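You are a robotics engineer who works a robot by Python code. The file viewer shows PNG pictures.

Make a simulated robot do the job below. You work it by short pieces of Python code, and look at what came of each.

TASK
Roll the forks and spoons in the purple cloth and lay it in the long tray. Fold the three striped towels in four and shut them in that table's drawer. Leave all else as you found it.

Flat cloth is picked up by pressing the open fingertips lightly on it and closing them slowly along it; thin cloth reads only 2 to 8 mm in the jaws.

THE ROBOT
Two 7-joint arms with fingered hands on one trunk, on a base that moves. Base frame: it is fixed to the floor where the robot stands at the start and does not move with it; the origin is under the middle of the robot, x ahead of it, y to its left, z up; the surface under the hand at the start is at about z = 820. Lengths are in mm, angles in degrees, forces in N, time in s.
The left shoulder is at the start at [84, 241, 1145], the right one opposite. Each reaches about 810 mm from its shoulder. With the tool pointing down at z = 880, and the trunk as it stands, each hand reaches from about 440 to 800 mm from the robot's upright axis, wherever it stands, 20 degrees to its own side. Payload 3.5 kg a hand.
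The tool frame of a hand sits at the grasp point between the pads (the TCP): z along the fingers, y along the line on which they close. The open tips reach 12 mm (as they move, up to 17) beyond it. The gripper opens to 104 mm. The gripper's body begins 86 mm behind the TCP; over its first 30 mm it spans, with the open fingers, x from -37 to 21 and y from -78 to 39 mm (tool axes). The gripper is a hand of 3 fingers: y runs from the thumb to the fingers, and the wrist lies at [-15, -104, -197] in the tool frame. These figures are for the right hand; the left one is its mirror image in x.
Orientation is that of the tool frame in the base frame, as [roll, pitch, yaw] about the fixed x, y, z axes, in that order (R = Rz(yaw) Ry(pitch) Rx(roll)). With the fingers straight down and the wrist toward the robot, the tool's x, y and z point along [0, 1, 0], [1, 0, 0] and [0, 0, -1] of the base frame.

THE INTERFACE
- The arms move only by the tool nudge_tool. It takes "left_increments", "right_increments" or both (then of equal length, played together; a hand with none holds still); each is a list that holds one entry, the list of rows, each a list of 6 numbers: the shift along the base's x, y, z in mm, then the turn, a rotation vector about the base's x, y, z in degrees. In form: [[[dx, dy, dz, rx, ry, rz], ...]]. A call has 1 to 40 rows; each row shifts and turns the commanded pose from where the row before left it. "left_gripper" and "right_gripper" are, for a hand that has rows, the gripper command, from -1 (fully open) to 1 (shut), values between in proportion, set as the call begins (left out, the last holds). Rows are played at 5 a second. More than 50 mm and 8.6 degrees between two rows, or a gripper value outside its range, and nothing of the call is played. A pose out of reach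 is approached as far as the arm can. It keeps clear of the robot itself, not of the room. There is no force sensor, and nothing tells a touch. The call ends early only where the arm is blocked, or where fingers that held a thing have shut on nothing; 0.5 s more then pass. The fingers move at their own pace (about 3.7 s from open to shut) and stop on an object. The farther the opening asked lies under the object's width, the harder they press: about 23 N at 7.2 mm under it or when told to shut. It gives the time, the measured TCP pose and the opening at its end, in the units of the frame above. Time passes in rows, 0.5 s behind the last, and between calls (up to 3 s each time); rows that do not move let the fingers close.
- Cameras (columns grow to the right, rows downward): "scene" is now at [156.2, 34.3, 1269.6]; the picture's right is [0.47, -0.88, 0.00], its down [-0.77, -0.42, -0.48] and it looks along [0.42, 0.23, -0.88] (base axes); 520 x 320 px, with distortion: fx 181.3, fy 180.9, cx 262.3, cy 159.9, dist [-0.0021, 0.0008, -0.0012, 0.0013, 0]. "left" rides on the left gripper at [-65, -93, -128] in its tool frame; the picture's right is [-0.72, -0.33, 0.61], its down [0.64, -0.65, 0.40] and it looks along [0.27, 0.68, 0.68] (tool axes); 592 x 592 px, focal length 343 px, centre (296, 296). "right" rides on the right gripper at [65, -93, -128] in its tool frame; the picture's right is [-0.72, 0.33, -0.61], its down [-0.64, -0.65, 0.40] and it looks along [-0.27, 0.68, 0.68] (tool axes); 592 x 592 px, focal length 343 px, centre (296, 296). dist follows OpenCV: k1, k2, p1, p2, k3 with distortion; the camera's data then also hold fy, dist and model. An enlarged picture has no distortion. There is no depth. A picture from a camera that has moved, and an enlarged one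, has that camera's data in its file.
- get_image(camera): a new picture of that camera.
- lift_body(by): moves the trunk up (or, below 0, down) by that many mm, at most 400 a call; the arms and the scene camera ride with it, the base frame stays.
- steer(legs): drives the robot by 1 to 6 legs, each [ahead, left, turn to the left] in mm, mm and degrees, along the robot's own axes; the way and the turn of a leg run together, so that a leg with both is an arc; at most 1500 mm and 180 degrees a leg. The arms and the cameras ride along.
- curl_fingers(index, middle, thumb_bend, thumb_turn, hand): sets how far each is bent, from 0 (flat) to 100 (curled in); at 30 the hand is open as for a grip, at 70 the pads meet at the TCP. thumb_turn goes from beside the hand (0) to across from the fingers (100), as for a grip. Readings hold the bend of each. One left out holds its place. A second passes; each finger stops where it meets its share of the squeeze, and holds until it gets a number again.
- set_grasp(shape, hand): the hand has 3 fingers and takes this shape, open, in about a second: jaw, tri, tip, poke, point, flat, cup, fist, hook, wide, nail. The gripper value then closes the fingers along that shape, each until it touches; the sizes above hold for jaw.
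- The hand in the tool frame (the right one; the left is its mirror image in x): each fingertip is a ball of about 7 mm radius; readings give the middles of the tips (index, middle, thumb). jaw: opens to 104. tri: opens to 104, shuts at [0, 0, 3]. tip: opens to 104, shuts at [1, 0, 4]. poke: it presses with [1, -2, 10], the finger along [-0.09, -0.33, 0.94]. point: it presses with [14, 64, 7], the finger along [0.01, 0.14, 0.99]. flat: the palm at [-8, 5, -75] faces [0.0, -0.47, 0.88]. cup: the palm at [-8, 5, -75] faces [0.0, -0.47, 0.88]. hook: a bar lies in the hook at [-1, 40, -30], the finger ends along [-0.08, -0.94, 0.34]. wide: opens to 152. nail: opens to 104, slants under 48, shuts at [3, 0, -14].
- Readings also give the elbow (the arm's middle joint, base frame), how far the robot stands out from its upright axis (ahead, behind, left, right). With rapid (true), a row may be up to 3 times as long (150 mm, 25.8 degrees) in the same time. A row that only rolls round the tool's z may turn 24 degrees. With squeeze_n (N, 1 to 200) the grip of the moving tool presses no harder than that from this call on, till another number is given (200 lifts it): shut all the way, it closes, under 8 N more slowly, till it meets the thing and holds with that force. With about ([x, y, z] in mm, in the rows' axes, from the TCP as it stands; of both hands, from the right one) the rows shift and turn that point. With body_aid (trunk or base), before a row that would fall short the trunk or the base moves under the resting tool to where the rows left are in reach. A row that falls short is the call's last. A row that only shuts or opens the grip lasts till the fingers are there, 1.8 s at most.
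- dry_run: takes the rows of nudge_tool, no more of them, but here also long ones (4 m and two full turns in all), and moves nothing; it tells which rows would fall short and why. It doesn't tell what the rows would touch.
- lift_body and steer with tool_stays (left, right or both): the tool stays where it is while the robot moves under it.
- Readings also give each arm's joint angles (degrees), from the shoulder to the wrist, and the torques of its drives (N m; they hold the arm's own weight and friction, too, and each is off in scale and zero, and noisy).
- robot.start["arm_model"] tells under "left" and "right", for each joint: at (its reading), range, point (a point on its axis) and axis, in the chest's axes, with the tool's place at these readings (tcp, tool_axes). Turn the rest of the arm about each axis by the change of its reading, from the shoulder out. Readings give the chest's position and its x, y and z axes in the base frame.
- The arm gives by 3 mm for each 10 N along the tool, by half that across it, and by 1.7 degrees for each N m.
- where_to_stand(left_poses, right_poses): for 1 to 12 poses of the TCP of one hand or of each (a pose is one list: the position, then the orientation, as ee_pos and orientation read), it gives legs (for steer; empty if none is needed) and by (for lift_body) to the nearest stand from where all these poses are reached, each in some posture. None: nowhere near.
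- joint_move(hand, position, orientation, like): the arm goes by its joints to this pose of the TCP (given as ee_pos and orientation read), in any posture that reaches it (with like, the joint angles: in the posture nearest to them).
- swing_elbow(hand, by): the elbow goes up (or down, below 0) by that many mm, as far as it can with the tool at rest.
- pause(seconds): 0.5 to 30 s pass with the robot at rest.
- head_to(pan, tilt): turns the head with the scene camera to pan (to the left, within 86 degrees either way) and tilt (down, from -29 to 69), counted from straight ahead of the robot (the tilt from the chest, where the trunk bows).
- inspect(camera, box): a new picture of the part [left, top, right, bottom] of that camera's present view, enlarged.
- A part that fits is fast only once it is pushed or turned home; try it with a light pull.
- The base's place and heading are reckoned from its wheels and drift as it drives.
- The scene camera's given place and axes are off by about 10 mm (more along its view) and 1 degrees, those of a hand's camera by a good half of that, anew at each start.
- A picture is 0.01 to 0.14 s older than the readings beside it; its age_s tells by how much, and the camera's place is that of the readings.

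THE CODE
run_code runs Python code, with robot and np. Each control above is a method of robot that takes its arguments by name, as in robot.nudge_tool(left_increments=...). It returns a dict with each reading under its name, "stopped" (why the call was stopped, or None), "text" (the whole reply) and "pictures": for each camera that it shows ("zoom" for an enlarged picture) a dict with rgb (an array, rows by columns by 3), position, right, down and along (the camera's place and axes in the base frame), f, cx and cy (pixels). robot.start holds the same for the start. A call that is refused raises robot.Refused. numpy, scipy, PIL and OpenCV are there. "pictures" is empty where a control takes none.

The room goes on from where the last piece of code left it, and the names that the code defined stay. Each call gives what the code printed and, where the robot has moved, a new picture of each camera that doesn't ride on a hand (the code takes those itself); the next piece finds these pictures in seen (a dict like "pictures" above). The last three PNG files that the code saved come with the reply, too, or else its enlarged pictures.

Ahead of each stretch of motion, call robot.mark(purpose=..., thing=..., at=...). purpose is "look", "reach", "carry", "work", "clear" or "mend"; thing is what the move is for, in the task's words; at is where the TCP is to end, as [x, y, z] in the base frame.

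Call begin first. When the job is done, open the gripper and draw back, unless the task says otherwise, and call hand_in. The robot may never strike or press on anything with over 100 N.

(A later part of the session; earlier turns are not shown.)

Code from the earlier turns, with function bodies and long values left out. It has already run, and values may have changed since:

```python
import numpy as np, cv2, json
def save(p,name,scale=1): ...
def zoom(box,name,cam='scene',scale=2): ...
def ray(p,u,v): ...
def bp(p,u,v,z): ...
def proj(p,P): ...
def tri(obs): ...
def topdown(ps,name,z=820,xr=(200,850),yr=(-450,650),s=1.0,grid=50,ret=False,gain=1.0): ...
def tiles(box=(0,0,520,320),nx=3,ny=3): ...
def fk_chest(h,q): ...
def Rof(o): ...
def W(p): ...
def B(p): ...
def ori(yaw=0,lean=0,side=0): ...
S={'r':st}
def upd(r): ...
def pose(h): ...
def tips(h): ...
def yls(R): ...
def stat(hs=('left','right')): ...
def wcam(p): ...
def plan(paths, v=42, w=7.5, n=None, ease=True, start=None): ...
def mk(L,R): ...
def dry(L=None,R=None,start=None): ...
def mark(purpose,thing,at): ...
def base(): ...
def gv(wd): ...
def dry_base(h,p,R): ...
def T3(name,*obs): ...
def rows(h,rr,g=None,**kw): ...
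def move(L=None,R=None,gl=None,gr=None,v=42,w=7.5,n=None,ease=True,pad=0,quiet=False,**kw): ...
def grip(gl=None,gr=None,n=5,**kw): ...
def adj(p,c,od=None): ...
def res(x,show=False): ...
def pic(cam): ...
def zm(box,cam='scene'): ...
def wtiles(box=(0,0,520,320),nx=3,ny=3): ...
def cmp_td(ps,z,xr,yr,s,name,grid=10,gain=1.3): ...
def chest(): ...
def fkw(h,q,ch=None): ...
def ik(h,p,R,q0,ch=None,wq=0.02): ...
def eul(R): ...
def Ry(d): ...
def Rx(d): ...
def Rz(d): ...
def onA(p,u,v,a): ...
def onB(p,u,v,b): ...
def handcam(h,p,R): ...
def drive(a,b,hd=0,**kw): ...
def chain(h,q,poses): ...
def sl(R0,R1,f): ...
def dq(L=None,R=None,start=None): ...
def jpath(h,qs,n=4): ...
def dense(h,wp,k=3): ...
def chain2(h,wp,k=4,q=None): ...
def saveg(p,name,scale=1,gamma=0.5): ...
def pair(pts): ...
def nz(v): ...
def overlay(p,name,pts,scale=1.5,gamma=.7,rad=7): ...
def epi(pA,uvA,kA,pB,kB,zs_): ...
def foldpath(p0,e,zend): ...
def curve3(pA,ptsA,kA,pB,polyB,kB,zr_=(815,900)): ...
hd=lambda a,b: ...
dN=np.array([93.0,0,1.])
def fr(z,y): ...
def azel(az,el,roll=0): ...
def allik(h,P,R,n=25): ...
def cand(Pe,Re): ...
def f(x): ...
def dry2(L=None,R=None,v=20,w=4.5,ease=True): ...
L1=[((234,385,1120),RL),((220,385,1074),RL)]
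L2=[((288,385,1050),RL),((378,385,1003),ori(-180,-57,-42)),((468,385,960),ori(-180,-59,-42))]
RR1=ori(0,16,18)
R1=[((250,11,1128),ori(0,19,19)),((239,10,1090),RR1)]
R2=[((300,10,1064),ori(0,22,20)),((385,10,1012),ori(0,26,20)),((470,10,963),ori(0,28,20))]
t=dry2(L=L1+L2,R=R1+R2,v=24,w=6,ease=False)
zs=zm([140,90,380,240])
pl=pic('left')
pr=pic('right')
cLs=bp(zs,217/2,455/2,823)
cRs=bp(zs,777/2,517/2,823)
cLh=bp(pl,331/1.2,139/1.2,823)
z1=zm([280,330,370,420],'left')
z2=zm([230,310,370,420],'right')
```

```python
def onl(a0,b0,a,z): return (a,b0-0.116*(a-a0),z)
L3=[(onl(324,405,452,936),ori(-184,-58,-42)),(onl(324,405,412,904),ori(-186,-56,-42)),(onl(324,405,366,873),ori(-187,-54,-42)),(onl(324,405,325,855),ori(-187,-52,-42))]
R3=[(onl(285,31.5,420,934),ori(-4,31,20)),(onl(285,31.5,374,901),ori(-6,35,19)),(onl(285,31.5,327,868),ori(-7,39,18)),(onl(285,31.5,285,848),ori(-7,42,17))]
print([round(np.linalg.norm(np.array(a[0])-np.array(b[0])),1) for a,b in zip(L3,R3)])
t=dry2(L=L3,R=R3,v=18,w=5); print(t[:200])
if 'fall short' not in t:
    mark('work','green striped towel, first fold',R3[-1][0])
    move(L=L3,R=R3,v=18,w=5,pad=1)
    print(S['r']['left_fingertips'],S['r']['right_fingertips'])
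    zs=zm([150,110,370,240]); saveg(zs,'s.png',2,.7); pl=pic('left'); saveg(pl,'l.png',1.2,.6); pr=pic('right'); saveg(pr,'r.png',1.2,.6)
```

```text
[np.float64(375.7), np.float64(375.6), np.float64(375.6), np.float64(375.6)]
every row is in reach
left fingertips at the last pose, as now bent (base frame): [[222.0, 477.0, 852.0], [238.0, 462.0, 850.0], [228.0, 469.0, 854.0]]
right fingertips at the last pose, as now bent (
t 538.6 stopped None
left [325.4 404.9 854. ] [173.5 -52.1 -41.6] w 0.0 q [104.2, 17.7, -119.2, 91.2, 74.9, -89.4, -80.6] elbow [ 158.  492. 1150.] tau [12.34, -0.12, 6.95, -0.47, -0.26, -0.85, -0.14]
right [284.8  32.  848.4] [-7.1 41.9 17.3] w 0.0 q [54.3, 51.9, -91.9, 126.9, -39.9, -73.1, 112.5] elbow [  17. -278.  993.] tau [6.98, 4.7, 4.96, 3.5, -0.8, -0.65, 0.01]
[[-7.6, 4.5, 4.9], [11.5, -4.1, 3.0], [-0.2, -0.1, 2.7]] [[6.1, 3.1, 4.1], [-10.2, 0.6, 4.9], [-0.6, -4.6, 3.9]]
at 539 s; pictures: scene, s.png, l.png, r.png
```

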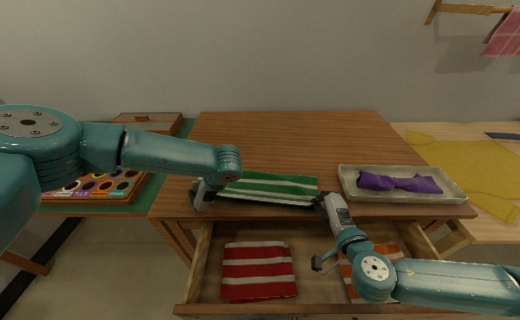

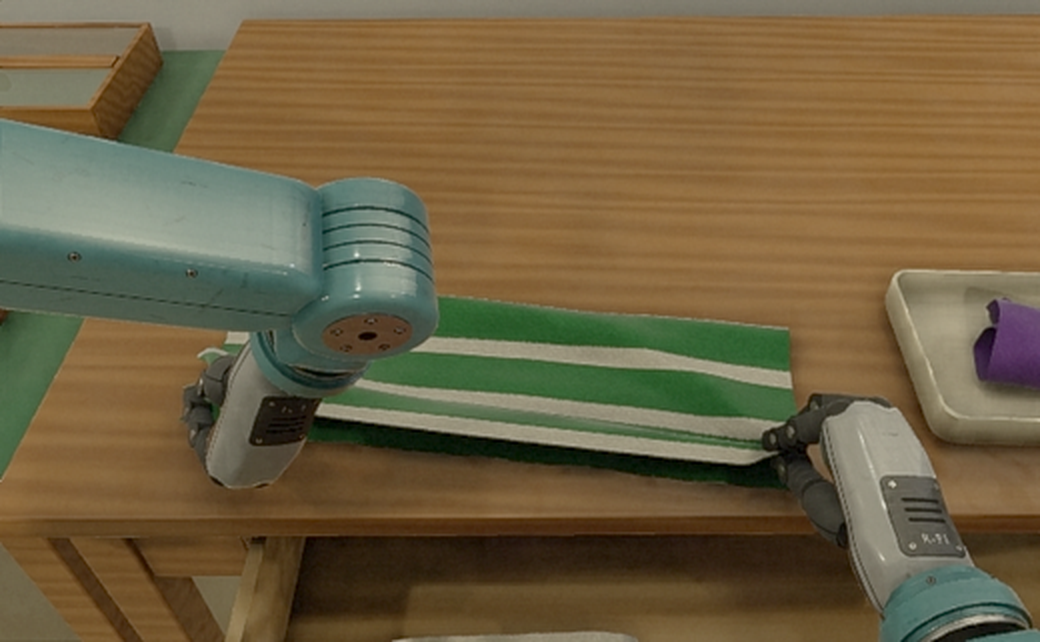

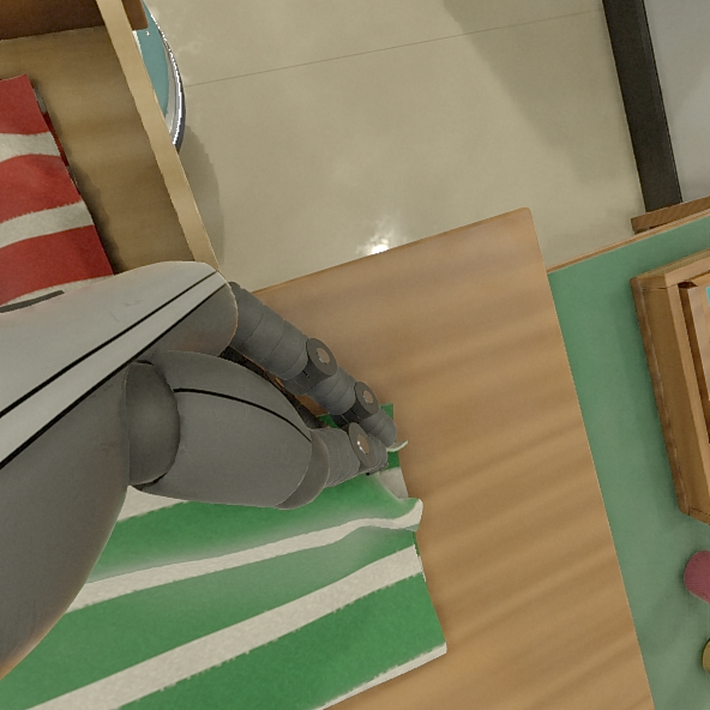

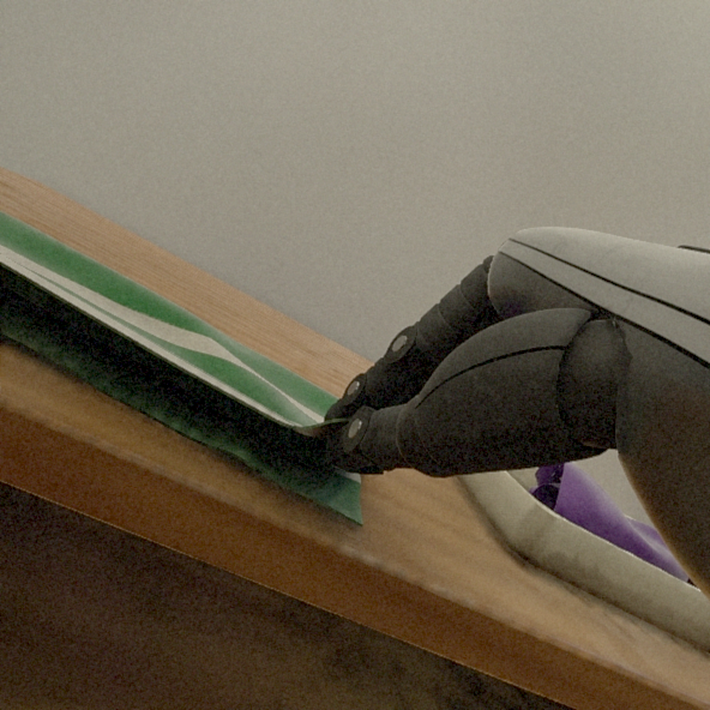

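```python
e_c=np.array([0.993,-0.116,0]); e_l=np.array([0.116,0.993,0]); O=np.array([272,18,823.])
def loc(P): P=np.array(P); return np.round([(P-O)@e_c,(P-O)@e_l,P[2]],1)
print('crease',loc(bp(zs,790/2,328/2,828)),loc(bp(zs,440/2,297/2,828)),loc(bp(pl,447/1.2,651/1.2,828)))
print('near corners',loc(bp(pl,394/1.2,404/1.2,823)),loc(bp(pr,362/1.2,524/1.2,823)))
print('stripe3',loc(bp(zs,792/2,387/2,827)),loc(bp(zs,791/2,372/2,827)),loc(bp(pl,423/1.2,571/1.2,827)),loc(bp(pl,415/1.2,545/1.2,827)))
hem=curve3(pr,[(300,434),(240,402),(160,358),(80,314),(5,272)],1.2,zs,[(780,455),(750,464),(700,461),(620,452),(540,444),(460,435),(380,426),(316,417)],2,(825,880))
print([loc(p) for p in hem])
print('hump L',loc(T3('h',(zs,198,357,2),(pl,423,515,1.2))))
```

```text
crease [135.9  -2.6 828. ] [136.3 263.4 828. ] [130.7 419.5 828. ]
near corners [  1.7 416.6 823. ] [-4.40e+00  2.00e-01  8.23e+02]
stripe3 [ 80.2   1.  827. ] [9.39e+01 4.00e-01 8.27e+02] [ 85.7 414.8 827. ] [ 71.3 413.1 827. ]
[281.6  52.3 838.2] 0.2
[282.2  77.4 839. ] 0.3
[285.  109.6 839.8] 0.9
[289.1 141.1 840. ] 0.5
[292.  169.6 840.8] 0.7
[array([  5.6,  35.2, 838.2]), array([  3.3,  60.2, 839. ]), array([  2.3,  92.4, 839.8]), array([  2.7, 124.2, 840. ]), array([  2.3, 152.8, 840.8])]
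h [367.6 426.  840.8] [2.6, 2.6]
hump L [ 47.6 416.2 840.8]
at 539 s; pictures: none, as the robot has not moved
```

```python
def PL(X,H): return onl(324,405,320+X,821+H)
def PR_(X,H): return onl(285,31.5,272+X,821+H)
L3=[(PL(45,78),ori(-187,-54,-42)),(PL(108,113),ori(-186,-57,-42)),(PL(160,108),ori(-185,-60,-42)),(PL(160,94),ori(-185,-60,-42)),(PL(112,80),ori(-186,-57,-42)),(PL(56,56),ori(-187,-54,-42)),(PL(5,33),ori(-187,-52,-42))]
R3=[(PR_(52,75),ori(-7,38,17)),(PR_(115,111),ori(-7,33,18)),(PR_(168,107),ori(-6,30,18)),(PR_(168,92),ori(-6,30,18)),(PR_(120,77),ori(-7,34,18)),(PR_(63,52),ori(-7,39,17)),(PR_(13,27),ori(-7,42,17))]
print([round(float(np.linalg.norm(np.array(a[0])-np.array(b[0]))),1) for a,b in zip(L3,R3)])
t=dry2(L=L3,R=R3,v=20,w=5); print(t[:200])
if 'fall short' not in t:
    mark('mend','green striped towel, bring the crease to the middle',R3[-1][0])
    move(L=L3,R=R3,v=20,w=5,pad=1)
    print(S['r']['left_fingertips'],S['r']['right_fingertips'])
    zs=zm([150,110,370,240]); saveg(zs,'s.png',2,.7); pl=pic('left'); saveg(pl,'l.png',1.2,.6); pr=pic('right'); saveg(pr,'r.png',1.2,.6)
```

```text
[375.5, 375.5, 375.5, 375.5, 375.5, 375.5, 375.6]
every row is in reach
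left fingertips at the last pose, as now bent (base frame): [[222.0, 476.0, 851.0], [238.0, 461.0, 850.0], [228.0, 469.0, 853.0]]
right fingertips at the last pose, as now bent (
t 543.4 stopped None
left [325.3 405.1 852.9] [172.9 -52.2 -42. ] w 0.0 q [99.6, 19.8, -112.7, 91.4, 69.8, -94.4, -82.2] elbow [ 155.  502. 1128.] tau [12.63, -0.28, 7.57, -0.13, -0.26, -0.83, -0.09]
right [285.   32.6 848.3] [-6.8 42.1 17. ] w 0.0 q [52.6, 51.9, -89.8, 127.0, -40.2, -72.2, 111.2] elbow [  13. -278.  988.] tau [7.57, 3.92, 5.07, 3.34, -0.74, -0.51, -0.06]
[[-7.6, 4.5, 4.9], [11.5, -4.1, 3.0], [-0.2, -0.1, 2.7]] [[6.1, 3.1, 4.1], [-10.2, 0.6, 4.9], [-1.3, -3.8, 4.2]]
at 543 s; pictures: scene, s.png, l.png, r.png
```

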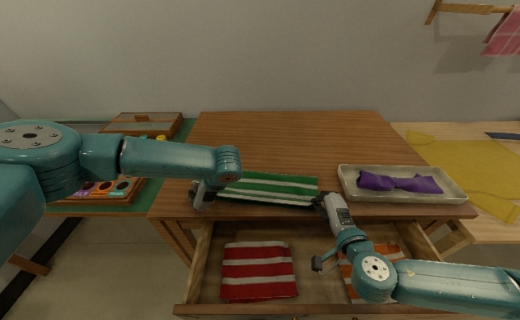

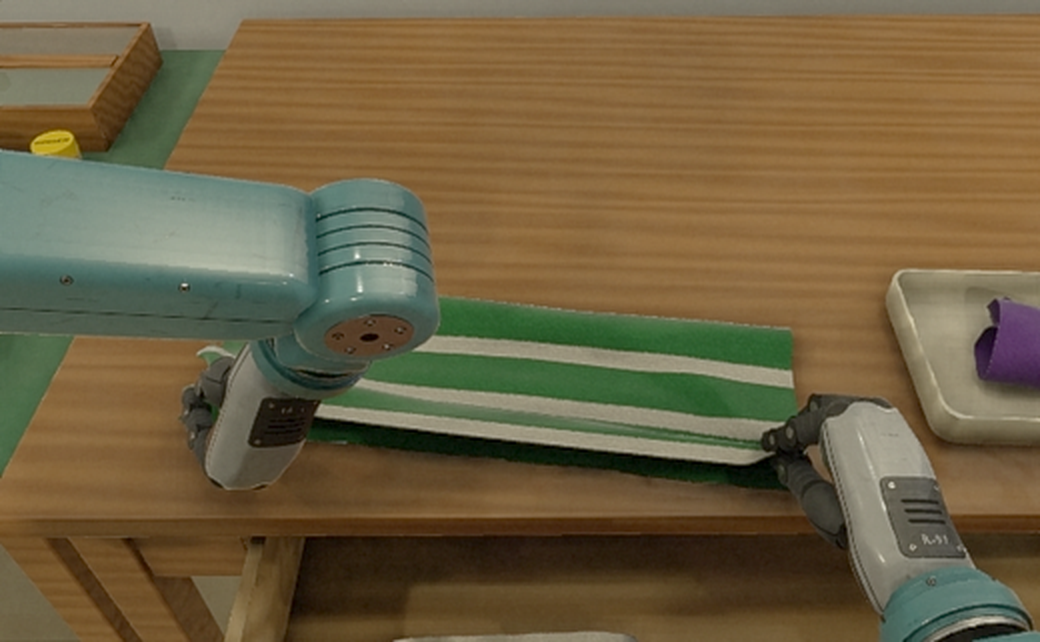

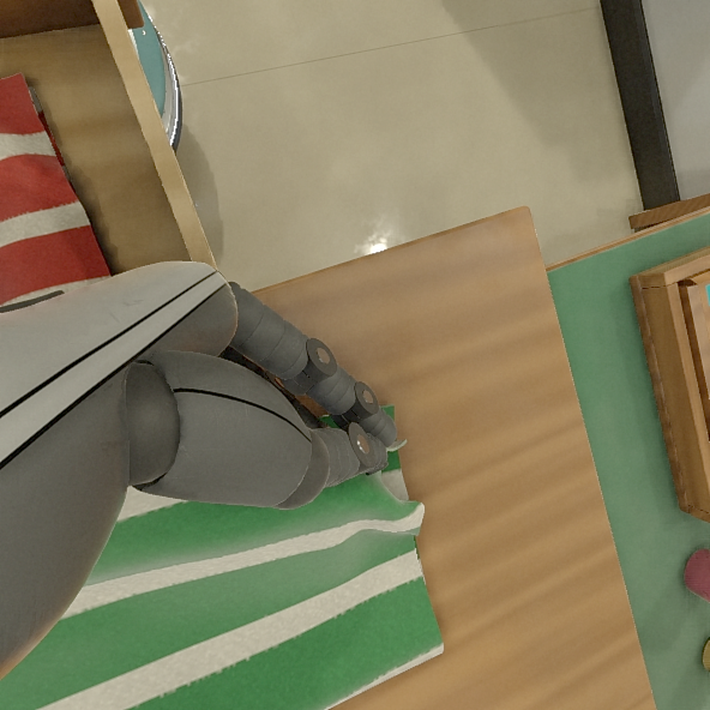

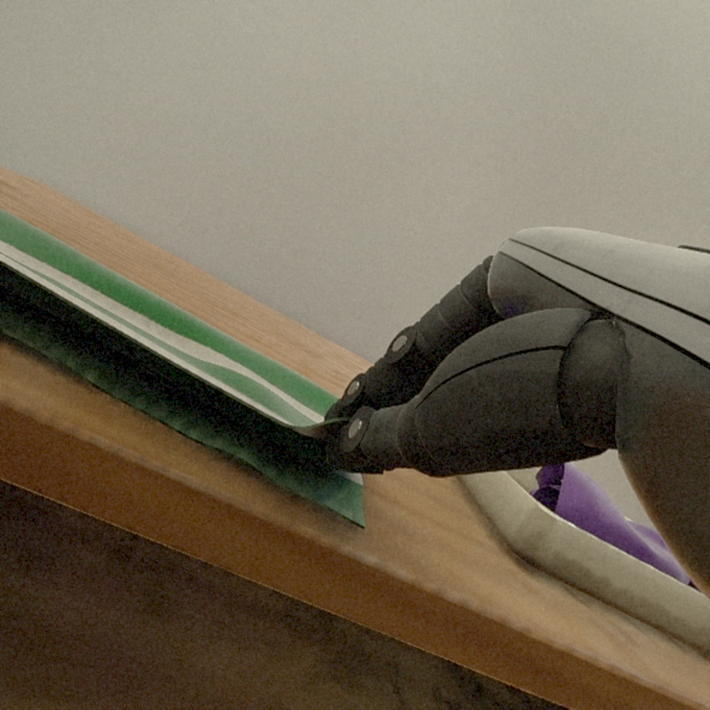

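```python
pL,RL_=pose('left'); pR,RR_=pose('right')
mark('clear','green striped towel',(250,40,905))
grip(gl=gv(18),gr=gv(18),n=4)
Lw=[(pL+[-22,0,1],RL_),(pL+[-42,-6,14],RL_),((290,385,925),ori(-165,-42,-25))]
Rw=[(pR-22*RR_[:,2],RR_),(pR-45*RR_[:,2]+[0,0,5],RR_),((258,35,925),ori(15,28,12))]
t=dry2(L=Lw,R=Rw,v=16,w=6); print(t[:100])
move(L=Lw,R=Rw,v=16,w=6)
zs=zm([150,110,370,240]); saveg(zs,'s.png',2,.7); pl=pic('left'); saveg(pl,'l.png',1.5,.6); pr=pic('right'); saveg(pr,'r.png',1.5,.6)
```

```text
every row is in reach
left fingertips at the last pose, as now bent (base frame): [[184.0, 441.0, 91
t 547.5 stopped None
left [290.9 384.9 924. ] [-165.1  -42.1  -25.2] w 19.4 q [105.4, 24.5, -101.1, 93.5, 89.3, -100.2, -81.6] elbow [ 147.  524. 1164.] tau [12.36, 0.23, 8.04, 0.44, -0.13, -0.47, -0.03]
right [257.7  35.2 924.9] [14.8 28.1 12.3] w 18.6 q [73.0, 67.4, -86.4, 141.0, 3.0, -51.1, 88.9] elbow [ 1.000e+00 -3.260e+02  1.081e+03] tau [6.53, 3.39, 5.64, 2.33, -0.67, -0.01, 0.08]
at 548 s; pictures: scene, s.png, l.png, r.png
```

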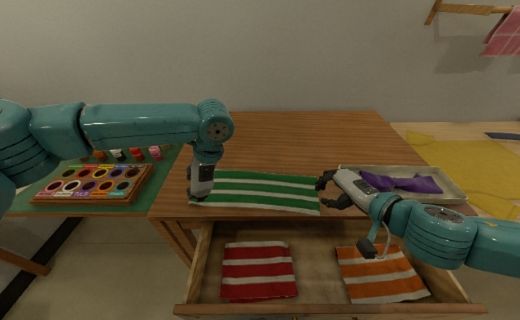

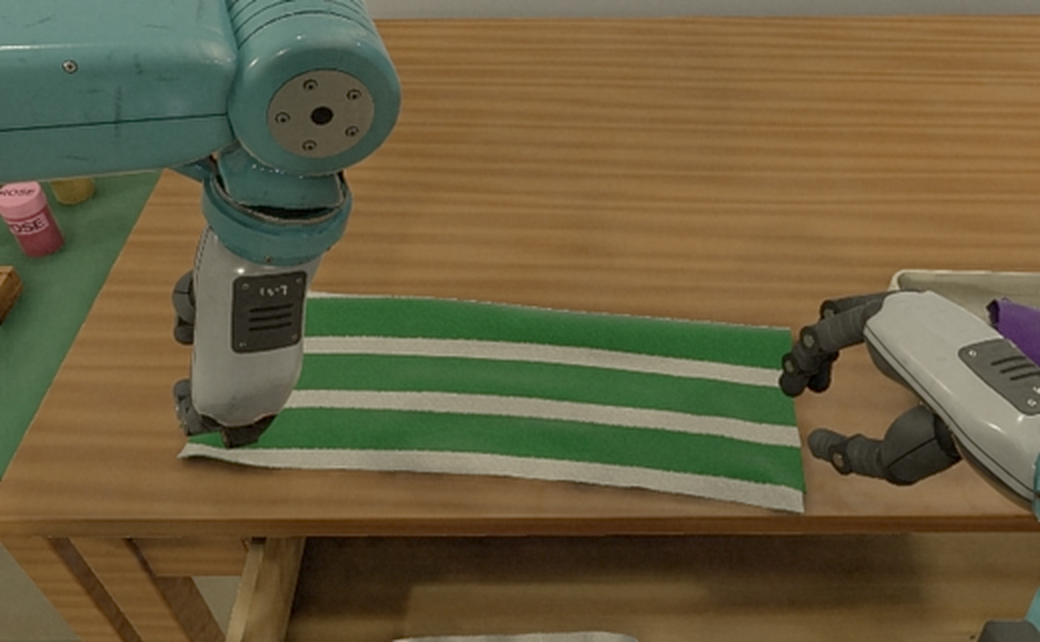

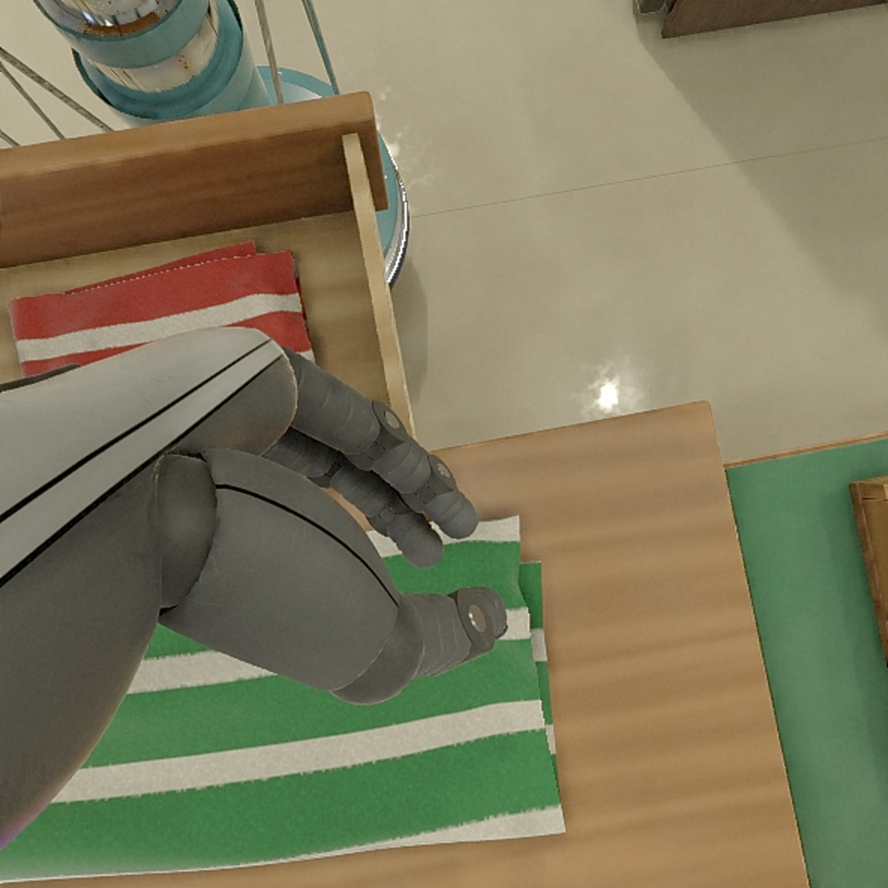

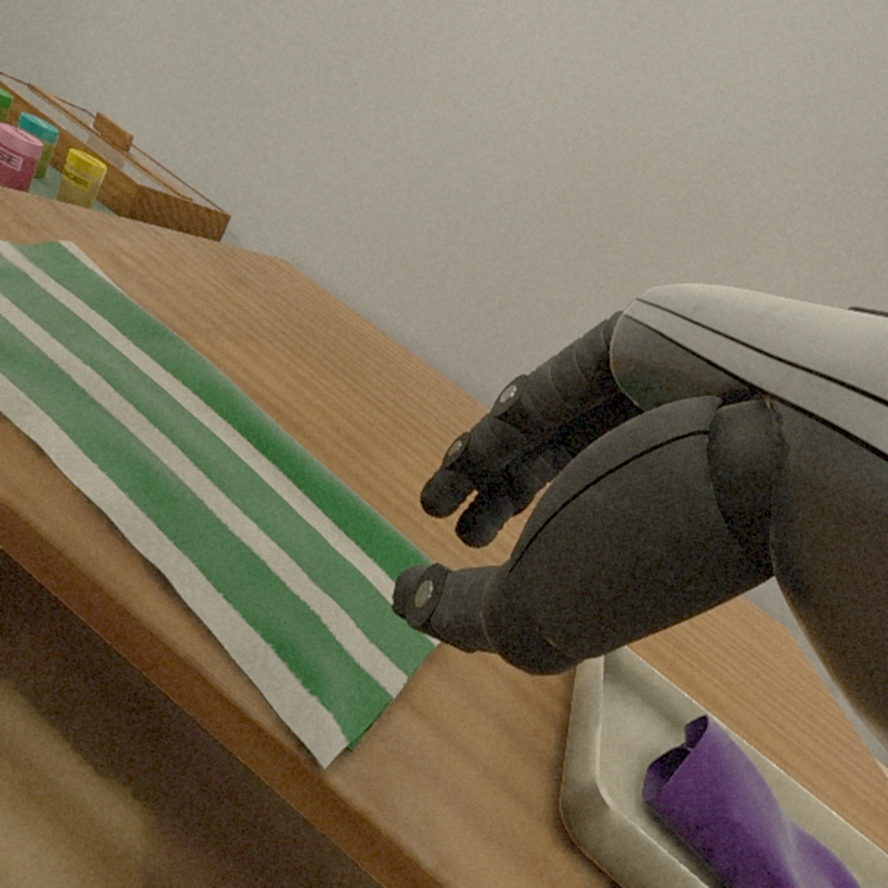

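```python
print('L top corner',loc(bp(pl,519/1.5,516/1.5,825)),loc(bp(zs,177/2,457/2,825)),'L bottom corner',loc(bp(pl,541/1.5,562/1.5,823)),'L crease',loc(bp(pl,565/1.5,832/1.5,826)))
print('R top corner',loc(bp(zs,804/2,513/2,823)),loc(bp(pr,324/1.5,769/1.5,823)),'R bottom',loc(bp(pr,353/1.5,750/1.5,822)),'R crease',loc(bp(zs,790/2,328/2,828)))
for u,v in [(300,468),(420,473),(500,476),(600,486),(700,499)]: print('hem',loc(bp(zs,u/2,v/2,824)))
for u,v in [(310,292),(420,297),(500,303),(600,312),(700,321)]: print('crease',loc(bp(zs,u/2,v/2,829)))
for u,v in [(0,880),(200,868),(400,847)]: print('crease Lcam',loc(bp(pl,u/1.5,v/1.5,827)))
T3('Ltop',(zs,177,457,2),(pl,519,516,1.5)); T3('Rtop',(zs,804,513,2),(pr,324,769,1.5)); T3('Lcr',(pr,72,241,1.5),(pl,565,832,1.5))
```

```text
L top corner [-26.7 404.5 825. ] [-25.9 405.6 825. ] L bottom corner [ -2.5 414.8 823. ] L crease [129.6 418.7 826. ]
R top corner [-15.9   1.9 823. ] [-18.3   0.9 823. ] R bottom [ -2.7  -2.8 822. ] R crease [136.2  -2.8 828. ]
hem [-23.5 323.  824. ]
hem [-17.6 244.7 824. ]
hem [-13.5 193.1 824. ]
hem [-13.  128.7 824. ]
hem [-14.6  65.8 824. ]
crease [128.7 365.2 829. ]
crease [133.7 278.6 829. ]
crease [134.8 216.  829. ]
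crease [134.5 139.  829. ]
crease [134.3  63.8 829. ]
crease Lcam [132.7 147.1 827. ]
crease Lcam [133.7 240.9 827. ]
crease Lcam [130.5 337.2 827. ]
Ltop [292.1 422.8 827. ] [0.2, 0.2]
Rtop [259.1  20.3 817.5] [0.6, 0.6]
Lcr [442.9 417.9 834.4] [0.3, 0.3]
at 548 s; pictures: none, as the robot has not moved
```

```python
N=O+207*e_l+20*e_c; N[2]=830.3; ang=-5.8
print(np.round(N,1),dN)
Lh,Rh=pair([(N+[0,0,42],ang),(N,ang)])
Lw=[((360,300,925),ori(-130,-20,-10))]+Lh; Rw=[((295,135,920),ori(52,12,5))]+Rh
t=dry2(L=Lw,R=Rw,v=26,w=7); print(t[:300])
if 'fall short' not in t:
    mark('reach','green striped towel, middle line',N)
    move(L=Lw,R=Rw,gl=gv(40),gr=gv(40),v=26,w=7,pad=1)
    print(np.round(tips('left'),1),np.round(tips('right'),1))
    zs=zm([150,110,370,240]); saveg(zs,'s.png',2,.7); pl=pic('left'); saveg(pl,'l.png',1.2,.6); pr=pic('right'); saveg(pr,'r.png',1.2,.6)
```

```text
[315.9 221.2 830.3] [93.  0.  1.]
left hand would fall short: row 8, 9, 10 (row 8: the arm is stretched; short by 5.0 mm and 1.0 degrees; the last pose is in reach with the trunk moved by -100.0 mm; with body_aid the robot looks for a place from which the rows are in reach)
left fingertips at the last pose, as now bent (base frame):
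at 548 s; pictures: scene
```

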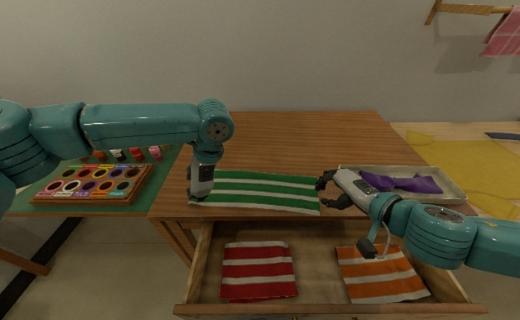

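```python
def pair2(pts):
    Lw=[];Rw=[]
    for it in pts:
        p,ang=it[:2]; ln=it[2] if len(it)>2 else 0; sd=it[3] if len(it)>3 else 0
        p=np.array(p,float); d=Rz(ang)@dN
        Rw.append((p,ori(90+ang,0.6+ln,-sd))); Lw.append((p+d,ori(-90+ang,0.6-ln,sd)))
    return Lw,Rw
dN=np.array([90,0,0.6]); N=O+207*e_l+19*e_c; N[2]=830.1
for sd in (3,5,7):
    Lh,Rh=pair2([(N+[-3,0,42],ang,0,sd+2),(N,ang,0,sd)])
    Lw=[((350,300,920),ori(-130,-22,-5))]+Lh; Rw=[((290,135,920),ori(52,14,0))]+Rh
    t=dry2(L=Lw,R=Rw,v=26,w=7); print(sd,t[:420])
    if 'fall short' not in t: break
```

```text
3 every row is in reach
left fingertips at the last pose, as now bent (base frame): [[343.0, 280.0, 827.0], [360.0, 282.0, 827.0], [345.0, 314.0, 827.0]]
right fingertips at the last pose, as now bent (base frame): [[250.0, 301.0, 826.0], [267.0, 303.0, 827.0], [260.0, 269.0, 827.0]]
at 548 s; pictures: scene
```

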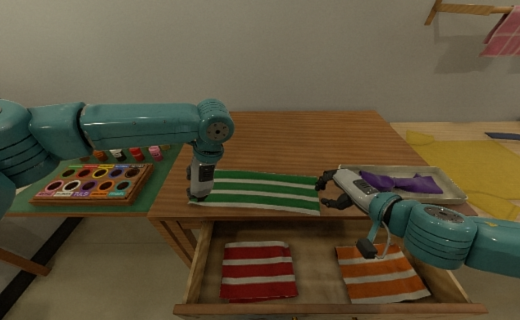

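```python
mark('reach','green striped towel, middle line',N)
move(L=Lw,R=Rw,gl=gv(40),gr=gv(40),v=26,w=7,pad=1)
print(np.round(tips('left'),1),np.round(tips('right'),1))
zs=zm([150,110,370,240]); saveg(zs,'s.png',2,.7); pl=pic('left'); saveg(pl,'l.png',1.2,.6); pr=pic('right'); saveg(pr,'r.png',1.2,.6)
```

```text
t 550.7 stopped None
left [404.8 212.6 833.1] [-95.6   0.8   3.4] w 40.3 q [85.3, 1.1, -75.4, 25.8, 107.8, -70.8, -82.3] elbow [ 157.  402. 1074.] tau [11.06, -1.42, 2.41, 1.73, -0.16, -0.31, -0.02]
right [313.8 222.1 833.5] [84.4  0.8 -3.2] w 39.7 q [95.4, 15.7, -105.3, 78.0, 105.3, -37.2, -31.5] elbow [ 166. -112. 1112.] tau [10.77, -0.61, 4.08, 0.45, -0.03, -0.12, 0.04]
[[396.2 186.4 829.6]
 [413.4 185.8 831.3]
 [408.8 239.8 829.5]] [[310.8 249.1 830.5]
 [328.1 247.4 830.4]
 [311.1 193.3 830.2]]
at 551 s; pictures: scene, s.png, l.png, r.png
```

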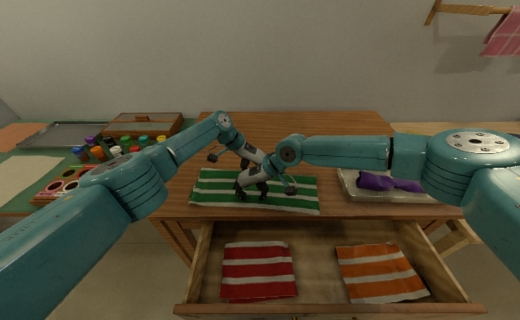

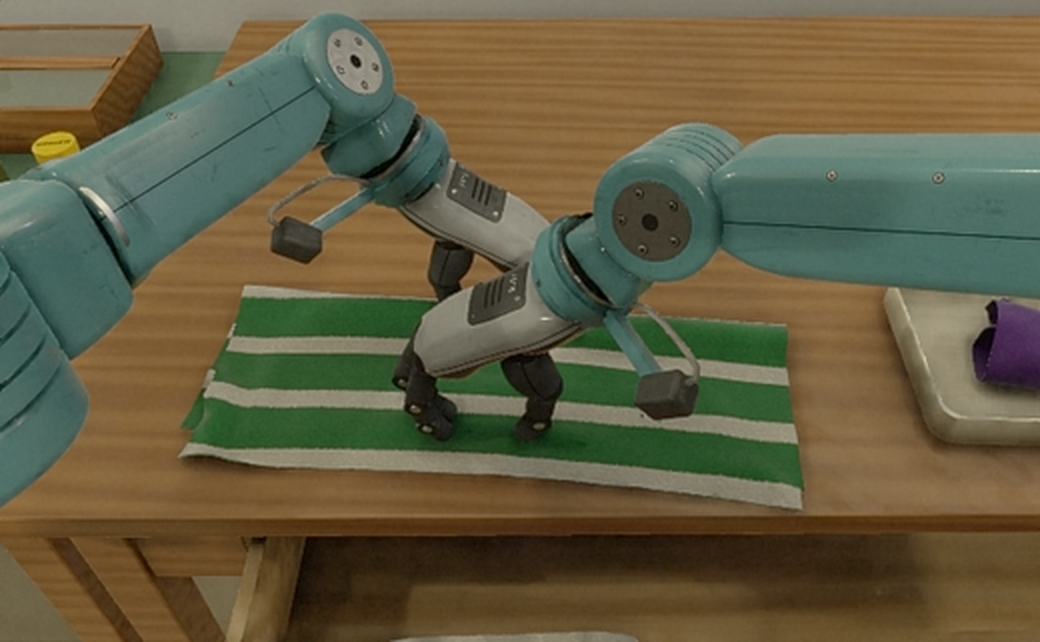

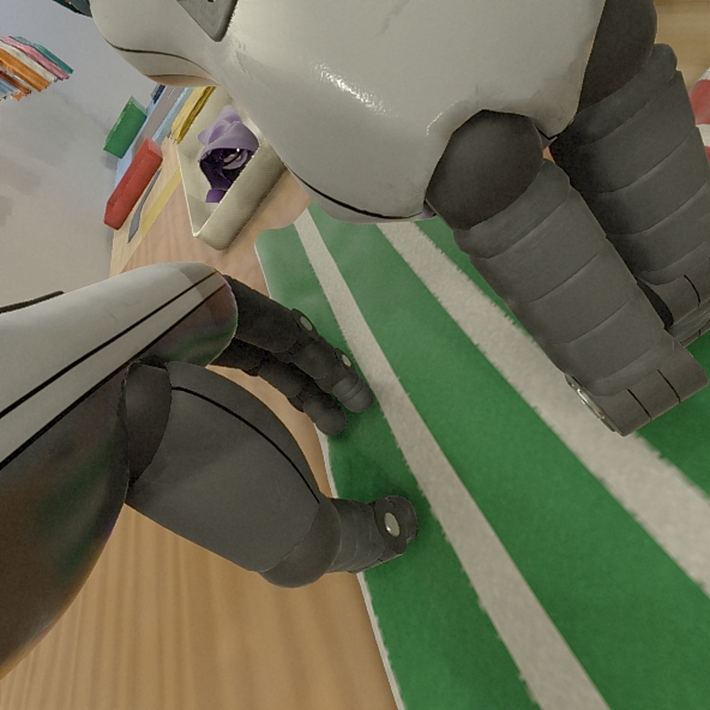

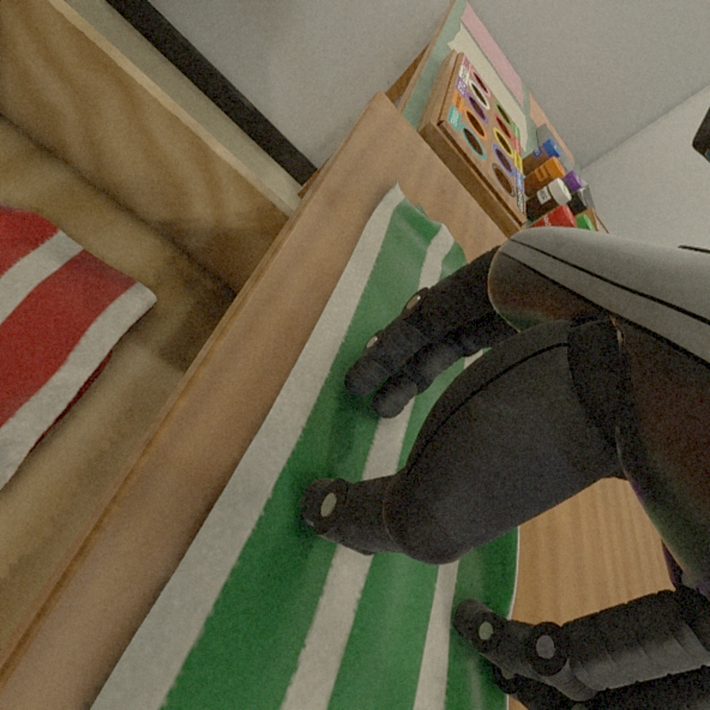

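```python
grip(gl=1,gr=1,n=1,squeeze_n=23)
print(S['r']['left_gripper_width'],S['r']['right_gripper_width'],S['r']['left_fingertips'],S['r']['right_fingertips'])
mark('work','green striped towel, second fold',N+[0,0,210])
Lw,Rw=pair2([(N+[-4,0,58],ang,0,5)])
move(L=Lw,R=Rw,v=16)
print(S['r']['left_fingertips'],S['r']['right_fingertips'])
zs=zm([150,110,370,240]); saveg(zs,'s.png',2,.7); pl=pic('left'); saveg(pl,'l.png',1.2,.6); pr=pic('right'); saveg(pr,'r.png',1.2,.6)
```

```text
0.0 0.0 [[-6.8, 2.4, 4.4], [10.0, 3.1, 3.8], [-1.0, -10.9, 3.5]] [[5.8, 0.7, 3.4], [-10.2, 2.6, 4.4], [-1.2, -12.5, 2.6]]
t 554.8 stopped None
left [400.4 212.9 887.2] [-95.5   0.4   4.9] w 0.0 q [90.1, 9.8, -79.0, 44.8, 109.0, -69.2, -70.1] elbow [ 161.  448. 1095.] tau [14.78, -0.74, 7.12, 1.56, 0.48, 0.19, -0.12]
right [310.6 222.  888. ] [84.4  0.7 -4.8] w 0.0 q [102.2, 18.0, -103.8, 84.8, 103.6, -40.0, -24.8] elbow [ 166. -123. 1146.] tau [13.53, -0.25, 6.92, -0.11, 0.36, 0.19, 0.02]
[[-6.8, 2.4, 4.4], [10.0, 3.1, 3.8], [-1.0, -10.9, 3.5]] [[5.8, 0.7, 3.4], [-10.4, 2.7, 3.3], [-1.2, -12.5, 2.6]]
at 555 s; pictures: scene, s.png, l.png, r.png
```

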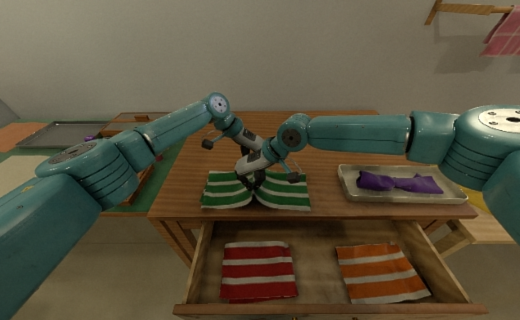

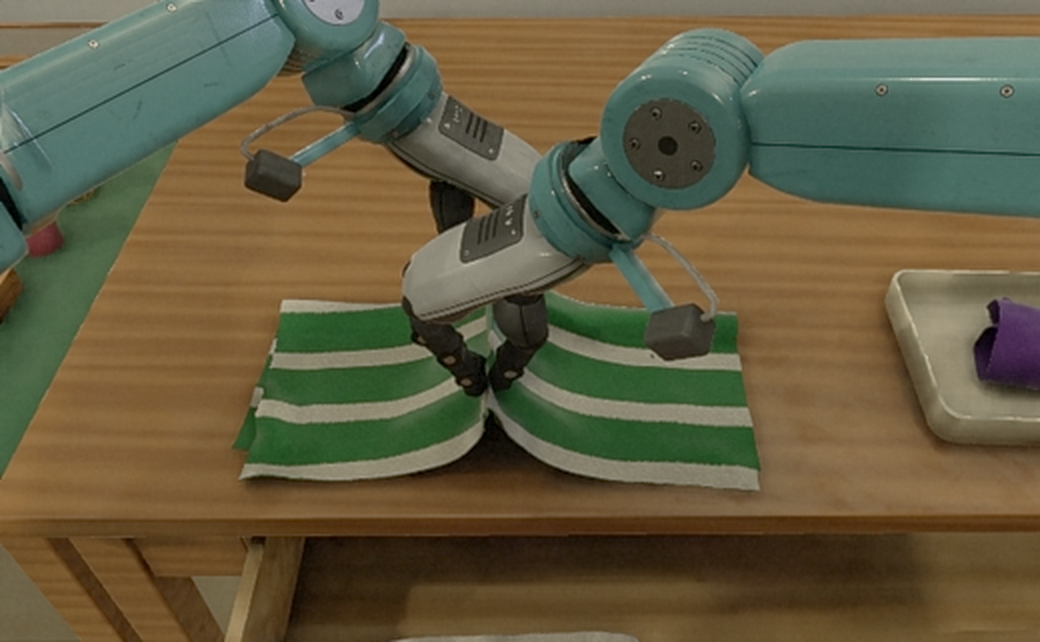

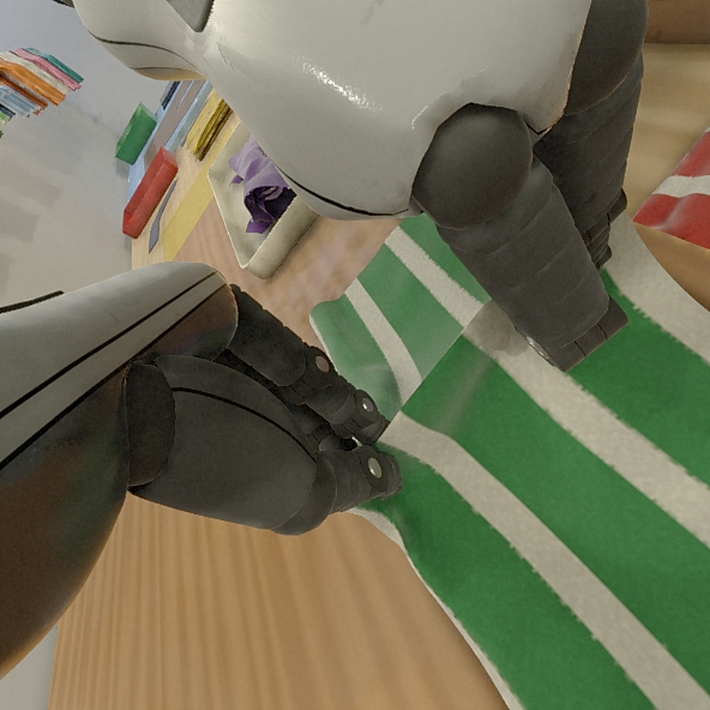

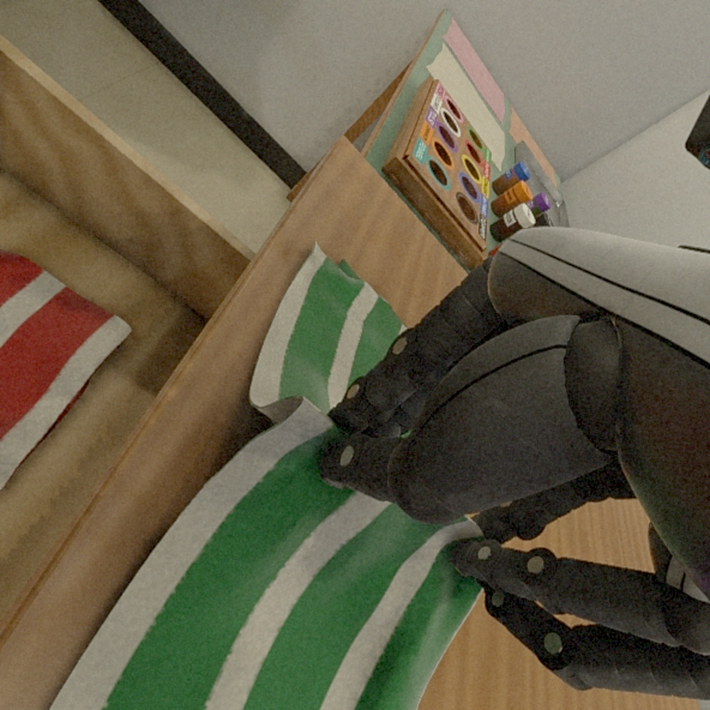

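```python
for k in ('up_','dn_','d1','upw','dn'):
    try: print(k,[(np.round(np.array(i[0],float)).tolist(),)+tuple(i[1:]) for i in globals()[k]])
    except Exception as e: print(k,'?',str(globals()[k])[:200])
zd=zm([180,205,480,320]); saveg(zd,'d.png',2,.7)
print(zd['rgb'].shape)
```

```text
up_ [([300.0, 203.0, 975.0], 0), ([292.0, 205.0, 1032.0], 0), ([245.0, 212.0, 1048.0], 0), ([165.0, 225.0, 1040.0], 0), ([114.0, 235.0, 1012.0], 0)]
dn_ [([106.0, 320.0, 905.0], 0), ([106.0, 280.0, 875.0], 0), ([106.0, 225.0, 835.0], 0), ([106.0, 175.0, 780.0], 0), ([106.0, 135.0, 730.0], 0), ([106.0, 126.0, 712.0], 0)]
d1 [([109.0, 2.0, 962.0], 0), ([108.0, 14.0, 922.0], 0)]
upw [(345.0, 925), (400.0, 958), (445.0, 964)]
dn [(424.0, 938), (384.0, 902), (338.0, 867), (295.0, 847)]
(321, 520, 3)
at 555 s; pictures: d.png
```

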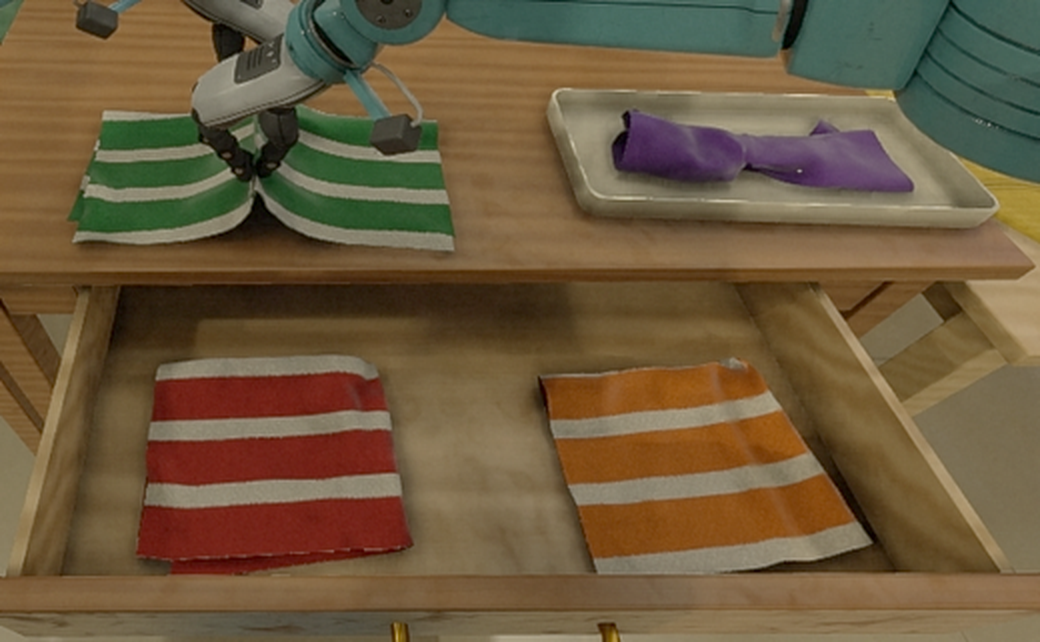

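```python
for nm,(u,v) in dict(rFL=(157,367),rFR=(376,366),rNR=(412,545),rNL=(137,553),oFL=(538,376),oFR=(745,362),oNR=(873,543),oNL=(597,572)).items(): print(nm,np.round(bp(zd,u/2,v/2,698)))
print('front top inner',np.round(bp(zd,500/2,575/2,787)),'table edge',np.round(bp(zd,500/2,268/2,821)))
up2=[((305,215,975),-4,0,4),((290,200,1036),-2,0,3),((225,140,1048),0,0,0),((140,30,1040),0,0,0),((112,-60,1000),0,0,0),((111,-100,935),0,0,0)]
dn2=[((111,-88,903),0,0),((111,-45,868),0,-3),((111,20,812),0,-7),((111,85,762),0,-10),((111,120,736),0,-12)]
Lw,Rw=pair2(up2+dn2)
t=dry2(L=Lw,R=Rw,v=45,w=7,ease=False); print(t[:500])
chain2('left',Lw); chain2('right',Rw)
```

```text
rFL [224. 314. 698.]
rFR [227. 107. 698.]
rNR [ 89.  92. 698.]
rNL [ 82. 306. 698.]
oFL [219. -43. 698.]
oFR [ 233. -242.  698.]
oNR [  94. -268.  698.]
oNL [ 74. -46. 698.]
front top inner [ 57.  51. 787.] table edge [257.  10. 821.]
left hand would fall short: row 13 (row 13: joint 2 at its end (1 is at the shoulder); short by 9.0 mm and 0.0 degrees; another posture of the arm reaches the last pose; with body_aid the robot looks for a place from which the rows are in reach)
left fingertips at the last pose, as now bent (base frame): [[164.0, 156.0, 734.0], [180.0, 160.0, 734.0], [167.0, 171.0, 731.0]]
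right fingertips at the last pose, as now bent (base frame): [[76.0, 140.0, 732.0], [91.0, 146.0, 732.0], [85.0, 130.0, 736.
[395. 209. 976.] [-94.   1.   4.] q [ 98.  11. -78.  49. 111. -75. -61.] err 0.0 el [ 164.  456. 1139.] wr [ 403.  315. 1172.]
[ 380.  197. 1037.] [-92.   1.   3.] q [104.  11. -77.  53. 112. -78. -52.] err 0.0 el [ 163.  457. 1171.] wr [ 388.  303. 1233.]
[ 315.  140. 1049.] [-90.   1.   0.] q [106.  12. -78.  70. 111. -72. -33.] err 0.0 el [ 162.  460. 1177.] wr [ 330.  247. 1245.]
[ 230.   30. 1041.] [-90.   1.   0.] q [108.   1. -82.  79. 104. -63. -13.] err 0.0 el [ 162.  399. 1189.] wr [ 245.  137. 1237.]
[ 202.  -60. 1001.] [-90.   1.   0.] q [106. -15. -86.  66. 100. -57. -10.] err 0.0 el [ 146.  316. 1173.] wr [ 217.   47. 1197.]
[ 201. -100.  936.] [-90.   1.   0.] q [ 98. -23. -90.  57.  96. -52. -14.] err 4.1 el [ 131.  280. 1133.] wr [ 214.   13. 1130.]
[201. -97. 928.] [-90.   1.   0.] q [ 97. -23. -90.  56.  95. -52. -14.] err 2.3 el [ 131.  280. 1128.] wr [ 215.   13. 1123.]
[201. -88. 904.] [-90.   1.   0.] q [ 94. -22. -91.  57.  94. -51. -15.] err 0.0 el [ 133.  285. 1114.] wr [ 216.   19. 1100.]
[201. -45. 869.] [-90.   4.   0.] q [ 91. -10. -95.  72.  89. -44. -11.] err 0.0 el [ 151.  342. 1091.] wr [ 216.   72. 1059.]
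[201.  20. 813.] [-90.   8.   0.] q [ 84.   4. -99.  84.  84. -35. -13.] err 0.0 el [ 153.  416. 1055.] wr [216. 150. 994.]
[201.  85. 763.] [-90.  11.   0.] q [  78.   16. -100.   89.   86.  -29.  -25.] err 0.0 el [ 135.  478. 1023.] wr [216. 224. 937.]
[201. 120. 737.] [-90.  13.  -0.] q [ 73.  21. -99.  89.  92. -27. -37.] err 0.0 el [ 118.  508. 1004.] wr [216. 265. 906.]
[305. 215. 975.] [86.  1. -4.] q [110.  20. -98.  87. 111. -50. -26.] err 0.0 el [ 160. -134. 1187.] wr [ 299.  109. 1172.]
[ 290.  200. 1036.] [88.  1. -3.] q [115.  23. -94.  88. 117. -57. -27.] err 0.0 el [ 151. -148. 1214.] wr [ 291.   93. 1233.]
[ 225.  140. 1048.] [90.  1.  0.] q [118.  37. -93. 106. 120. -59. -24.] err 0.0 el [ 118. -217. 1218.] wr [ 240.   34. 1244.]
[ 140.   30. 1040.] [90.  1.  0.] q [120.  65. -91. 129. 122. -63. -26.] err 0.0 el [  21. -318. 1194.] wr [ 155.  -76. 1236.]
[ 112.  -60. 1000.] [90.  1.  0.] q [116.  85. -94. 133. 124. -69. -44.] err 0.0 el [ -73. -358. 1156.] wr [ 127. -166. 1196.]
[ 111. -100.  935.] [90.  1.  0.] q [ 109.   92. -101.  131.  119.  -65.  -58.] err 0.0 el [-106. -362. 1141.] wr [ 126. -206. 1131.]
[111. -88. 903.] [90.  1.  0.] q [ 105.   89. -105.  131.  115.  -59.  -58.] err 0.0 el [ -95. -361. 1139.] wr [ 126. -194. 1099.]
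[111. -45. 868.] [90. -2.  0.] q [ 101.   80. -108.  134.  102.  -50.  -44.] err 0.0 el [ -46. -351. 1136.] wr [ 126. -141. 1069.]
[111.  20. 812.] [90. -6.  0.] q [  94.   62. -112.  133.   78.  -43.  -19.] err 0.0 el [  38. -310. 1113.] wr [ 126.  -62. 1020.]
[111.  85. 762.] [90. -9.  0.] q [  85.   44. -110.  126.   62.  -45.   -1.] err 0.0 el [  97. -247. 1070.] wr [126.  14. 974.]
[111. 120. 736.] [ 90. -11.  -0.] q [  81.   35. -110.  120.   57.  -47.    5.] err 0.0 el [ 117. -206. 1046.] wr [126.  57. 950.]
at 555 s; pictures: scene
```

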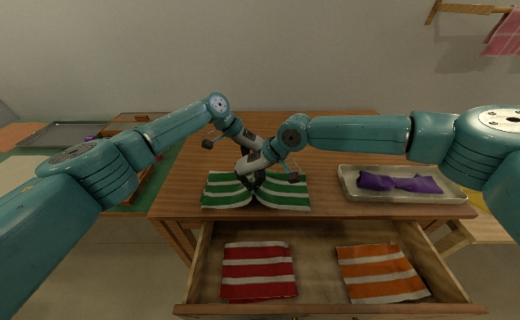

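```python
up2=[((305,215,975),-4,0,4),((290,200,1036),-2,0,3),((225,145,1048),0,0,0),((142,40,1042),0,0,0),((113,-50,1004),0,-3,0)]
Lw,Rw=pair2(up2)
mark('carry','green striped towel, into the drawer',(111,120,736))
move(L=Lw,R=Rw,v=22,w=5,pad=3)
print(S['r']['left_fingertips'],S['r']['right_fingertips'])
ps=pic('scene'); saveg(ps,'s.png',2,.7); pl=pic('left'); saveg(pl,'l.png',1.2,.6); pr=pic('right'); saveg(pr,'r.png',1.2,.6)
```

```text
t 560.2 stopped None
left [ 202.8  -49.3 1002.5] [-90.1   3.5  -0.1] w 0.0 q [107.2, -11.1, -88.7, 71.7, 103.0, -52.1, -10.0] elbow [ 153.  339. 1180.] tau [11.94, 2.41, 8.9, -0.06, -0.04, 0.47, -0.01]
right [ 112.5  -49.8 1003.8] [89.9 -2.2  0.4] w 0.0 q [117.1, 81.3, -93.8, 134.1, 121.9, -69.5, -38.1] elbow [ -56. -353. 1164.] tau [5.71, -2.34, 5.45, -0.71, 0.42, 0.01, 0.11]
[[-6.8, 2.4, 4.4], [10.0, 3.1, 3.8], [-1.0, -10.9, 3.5]] [[5.8, 0.7, 3.4], [-10.4, 2.7, 3.3], [-1.2, -12.5, 2.6]]
at 561 s; pictures: scene, s.png, l.png, r.png
```

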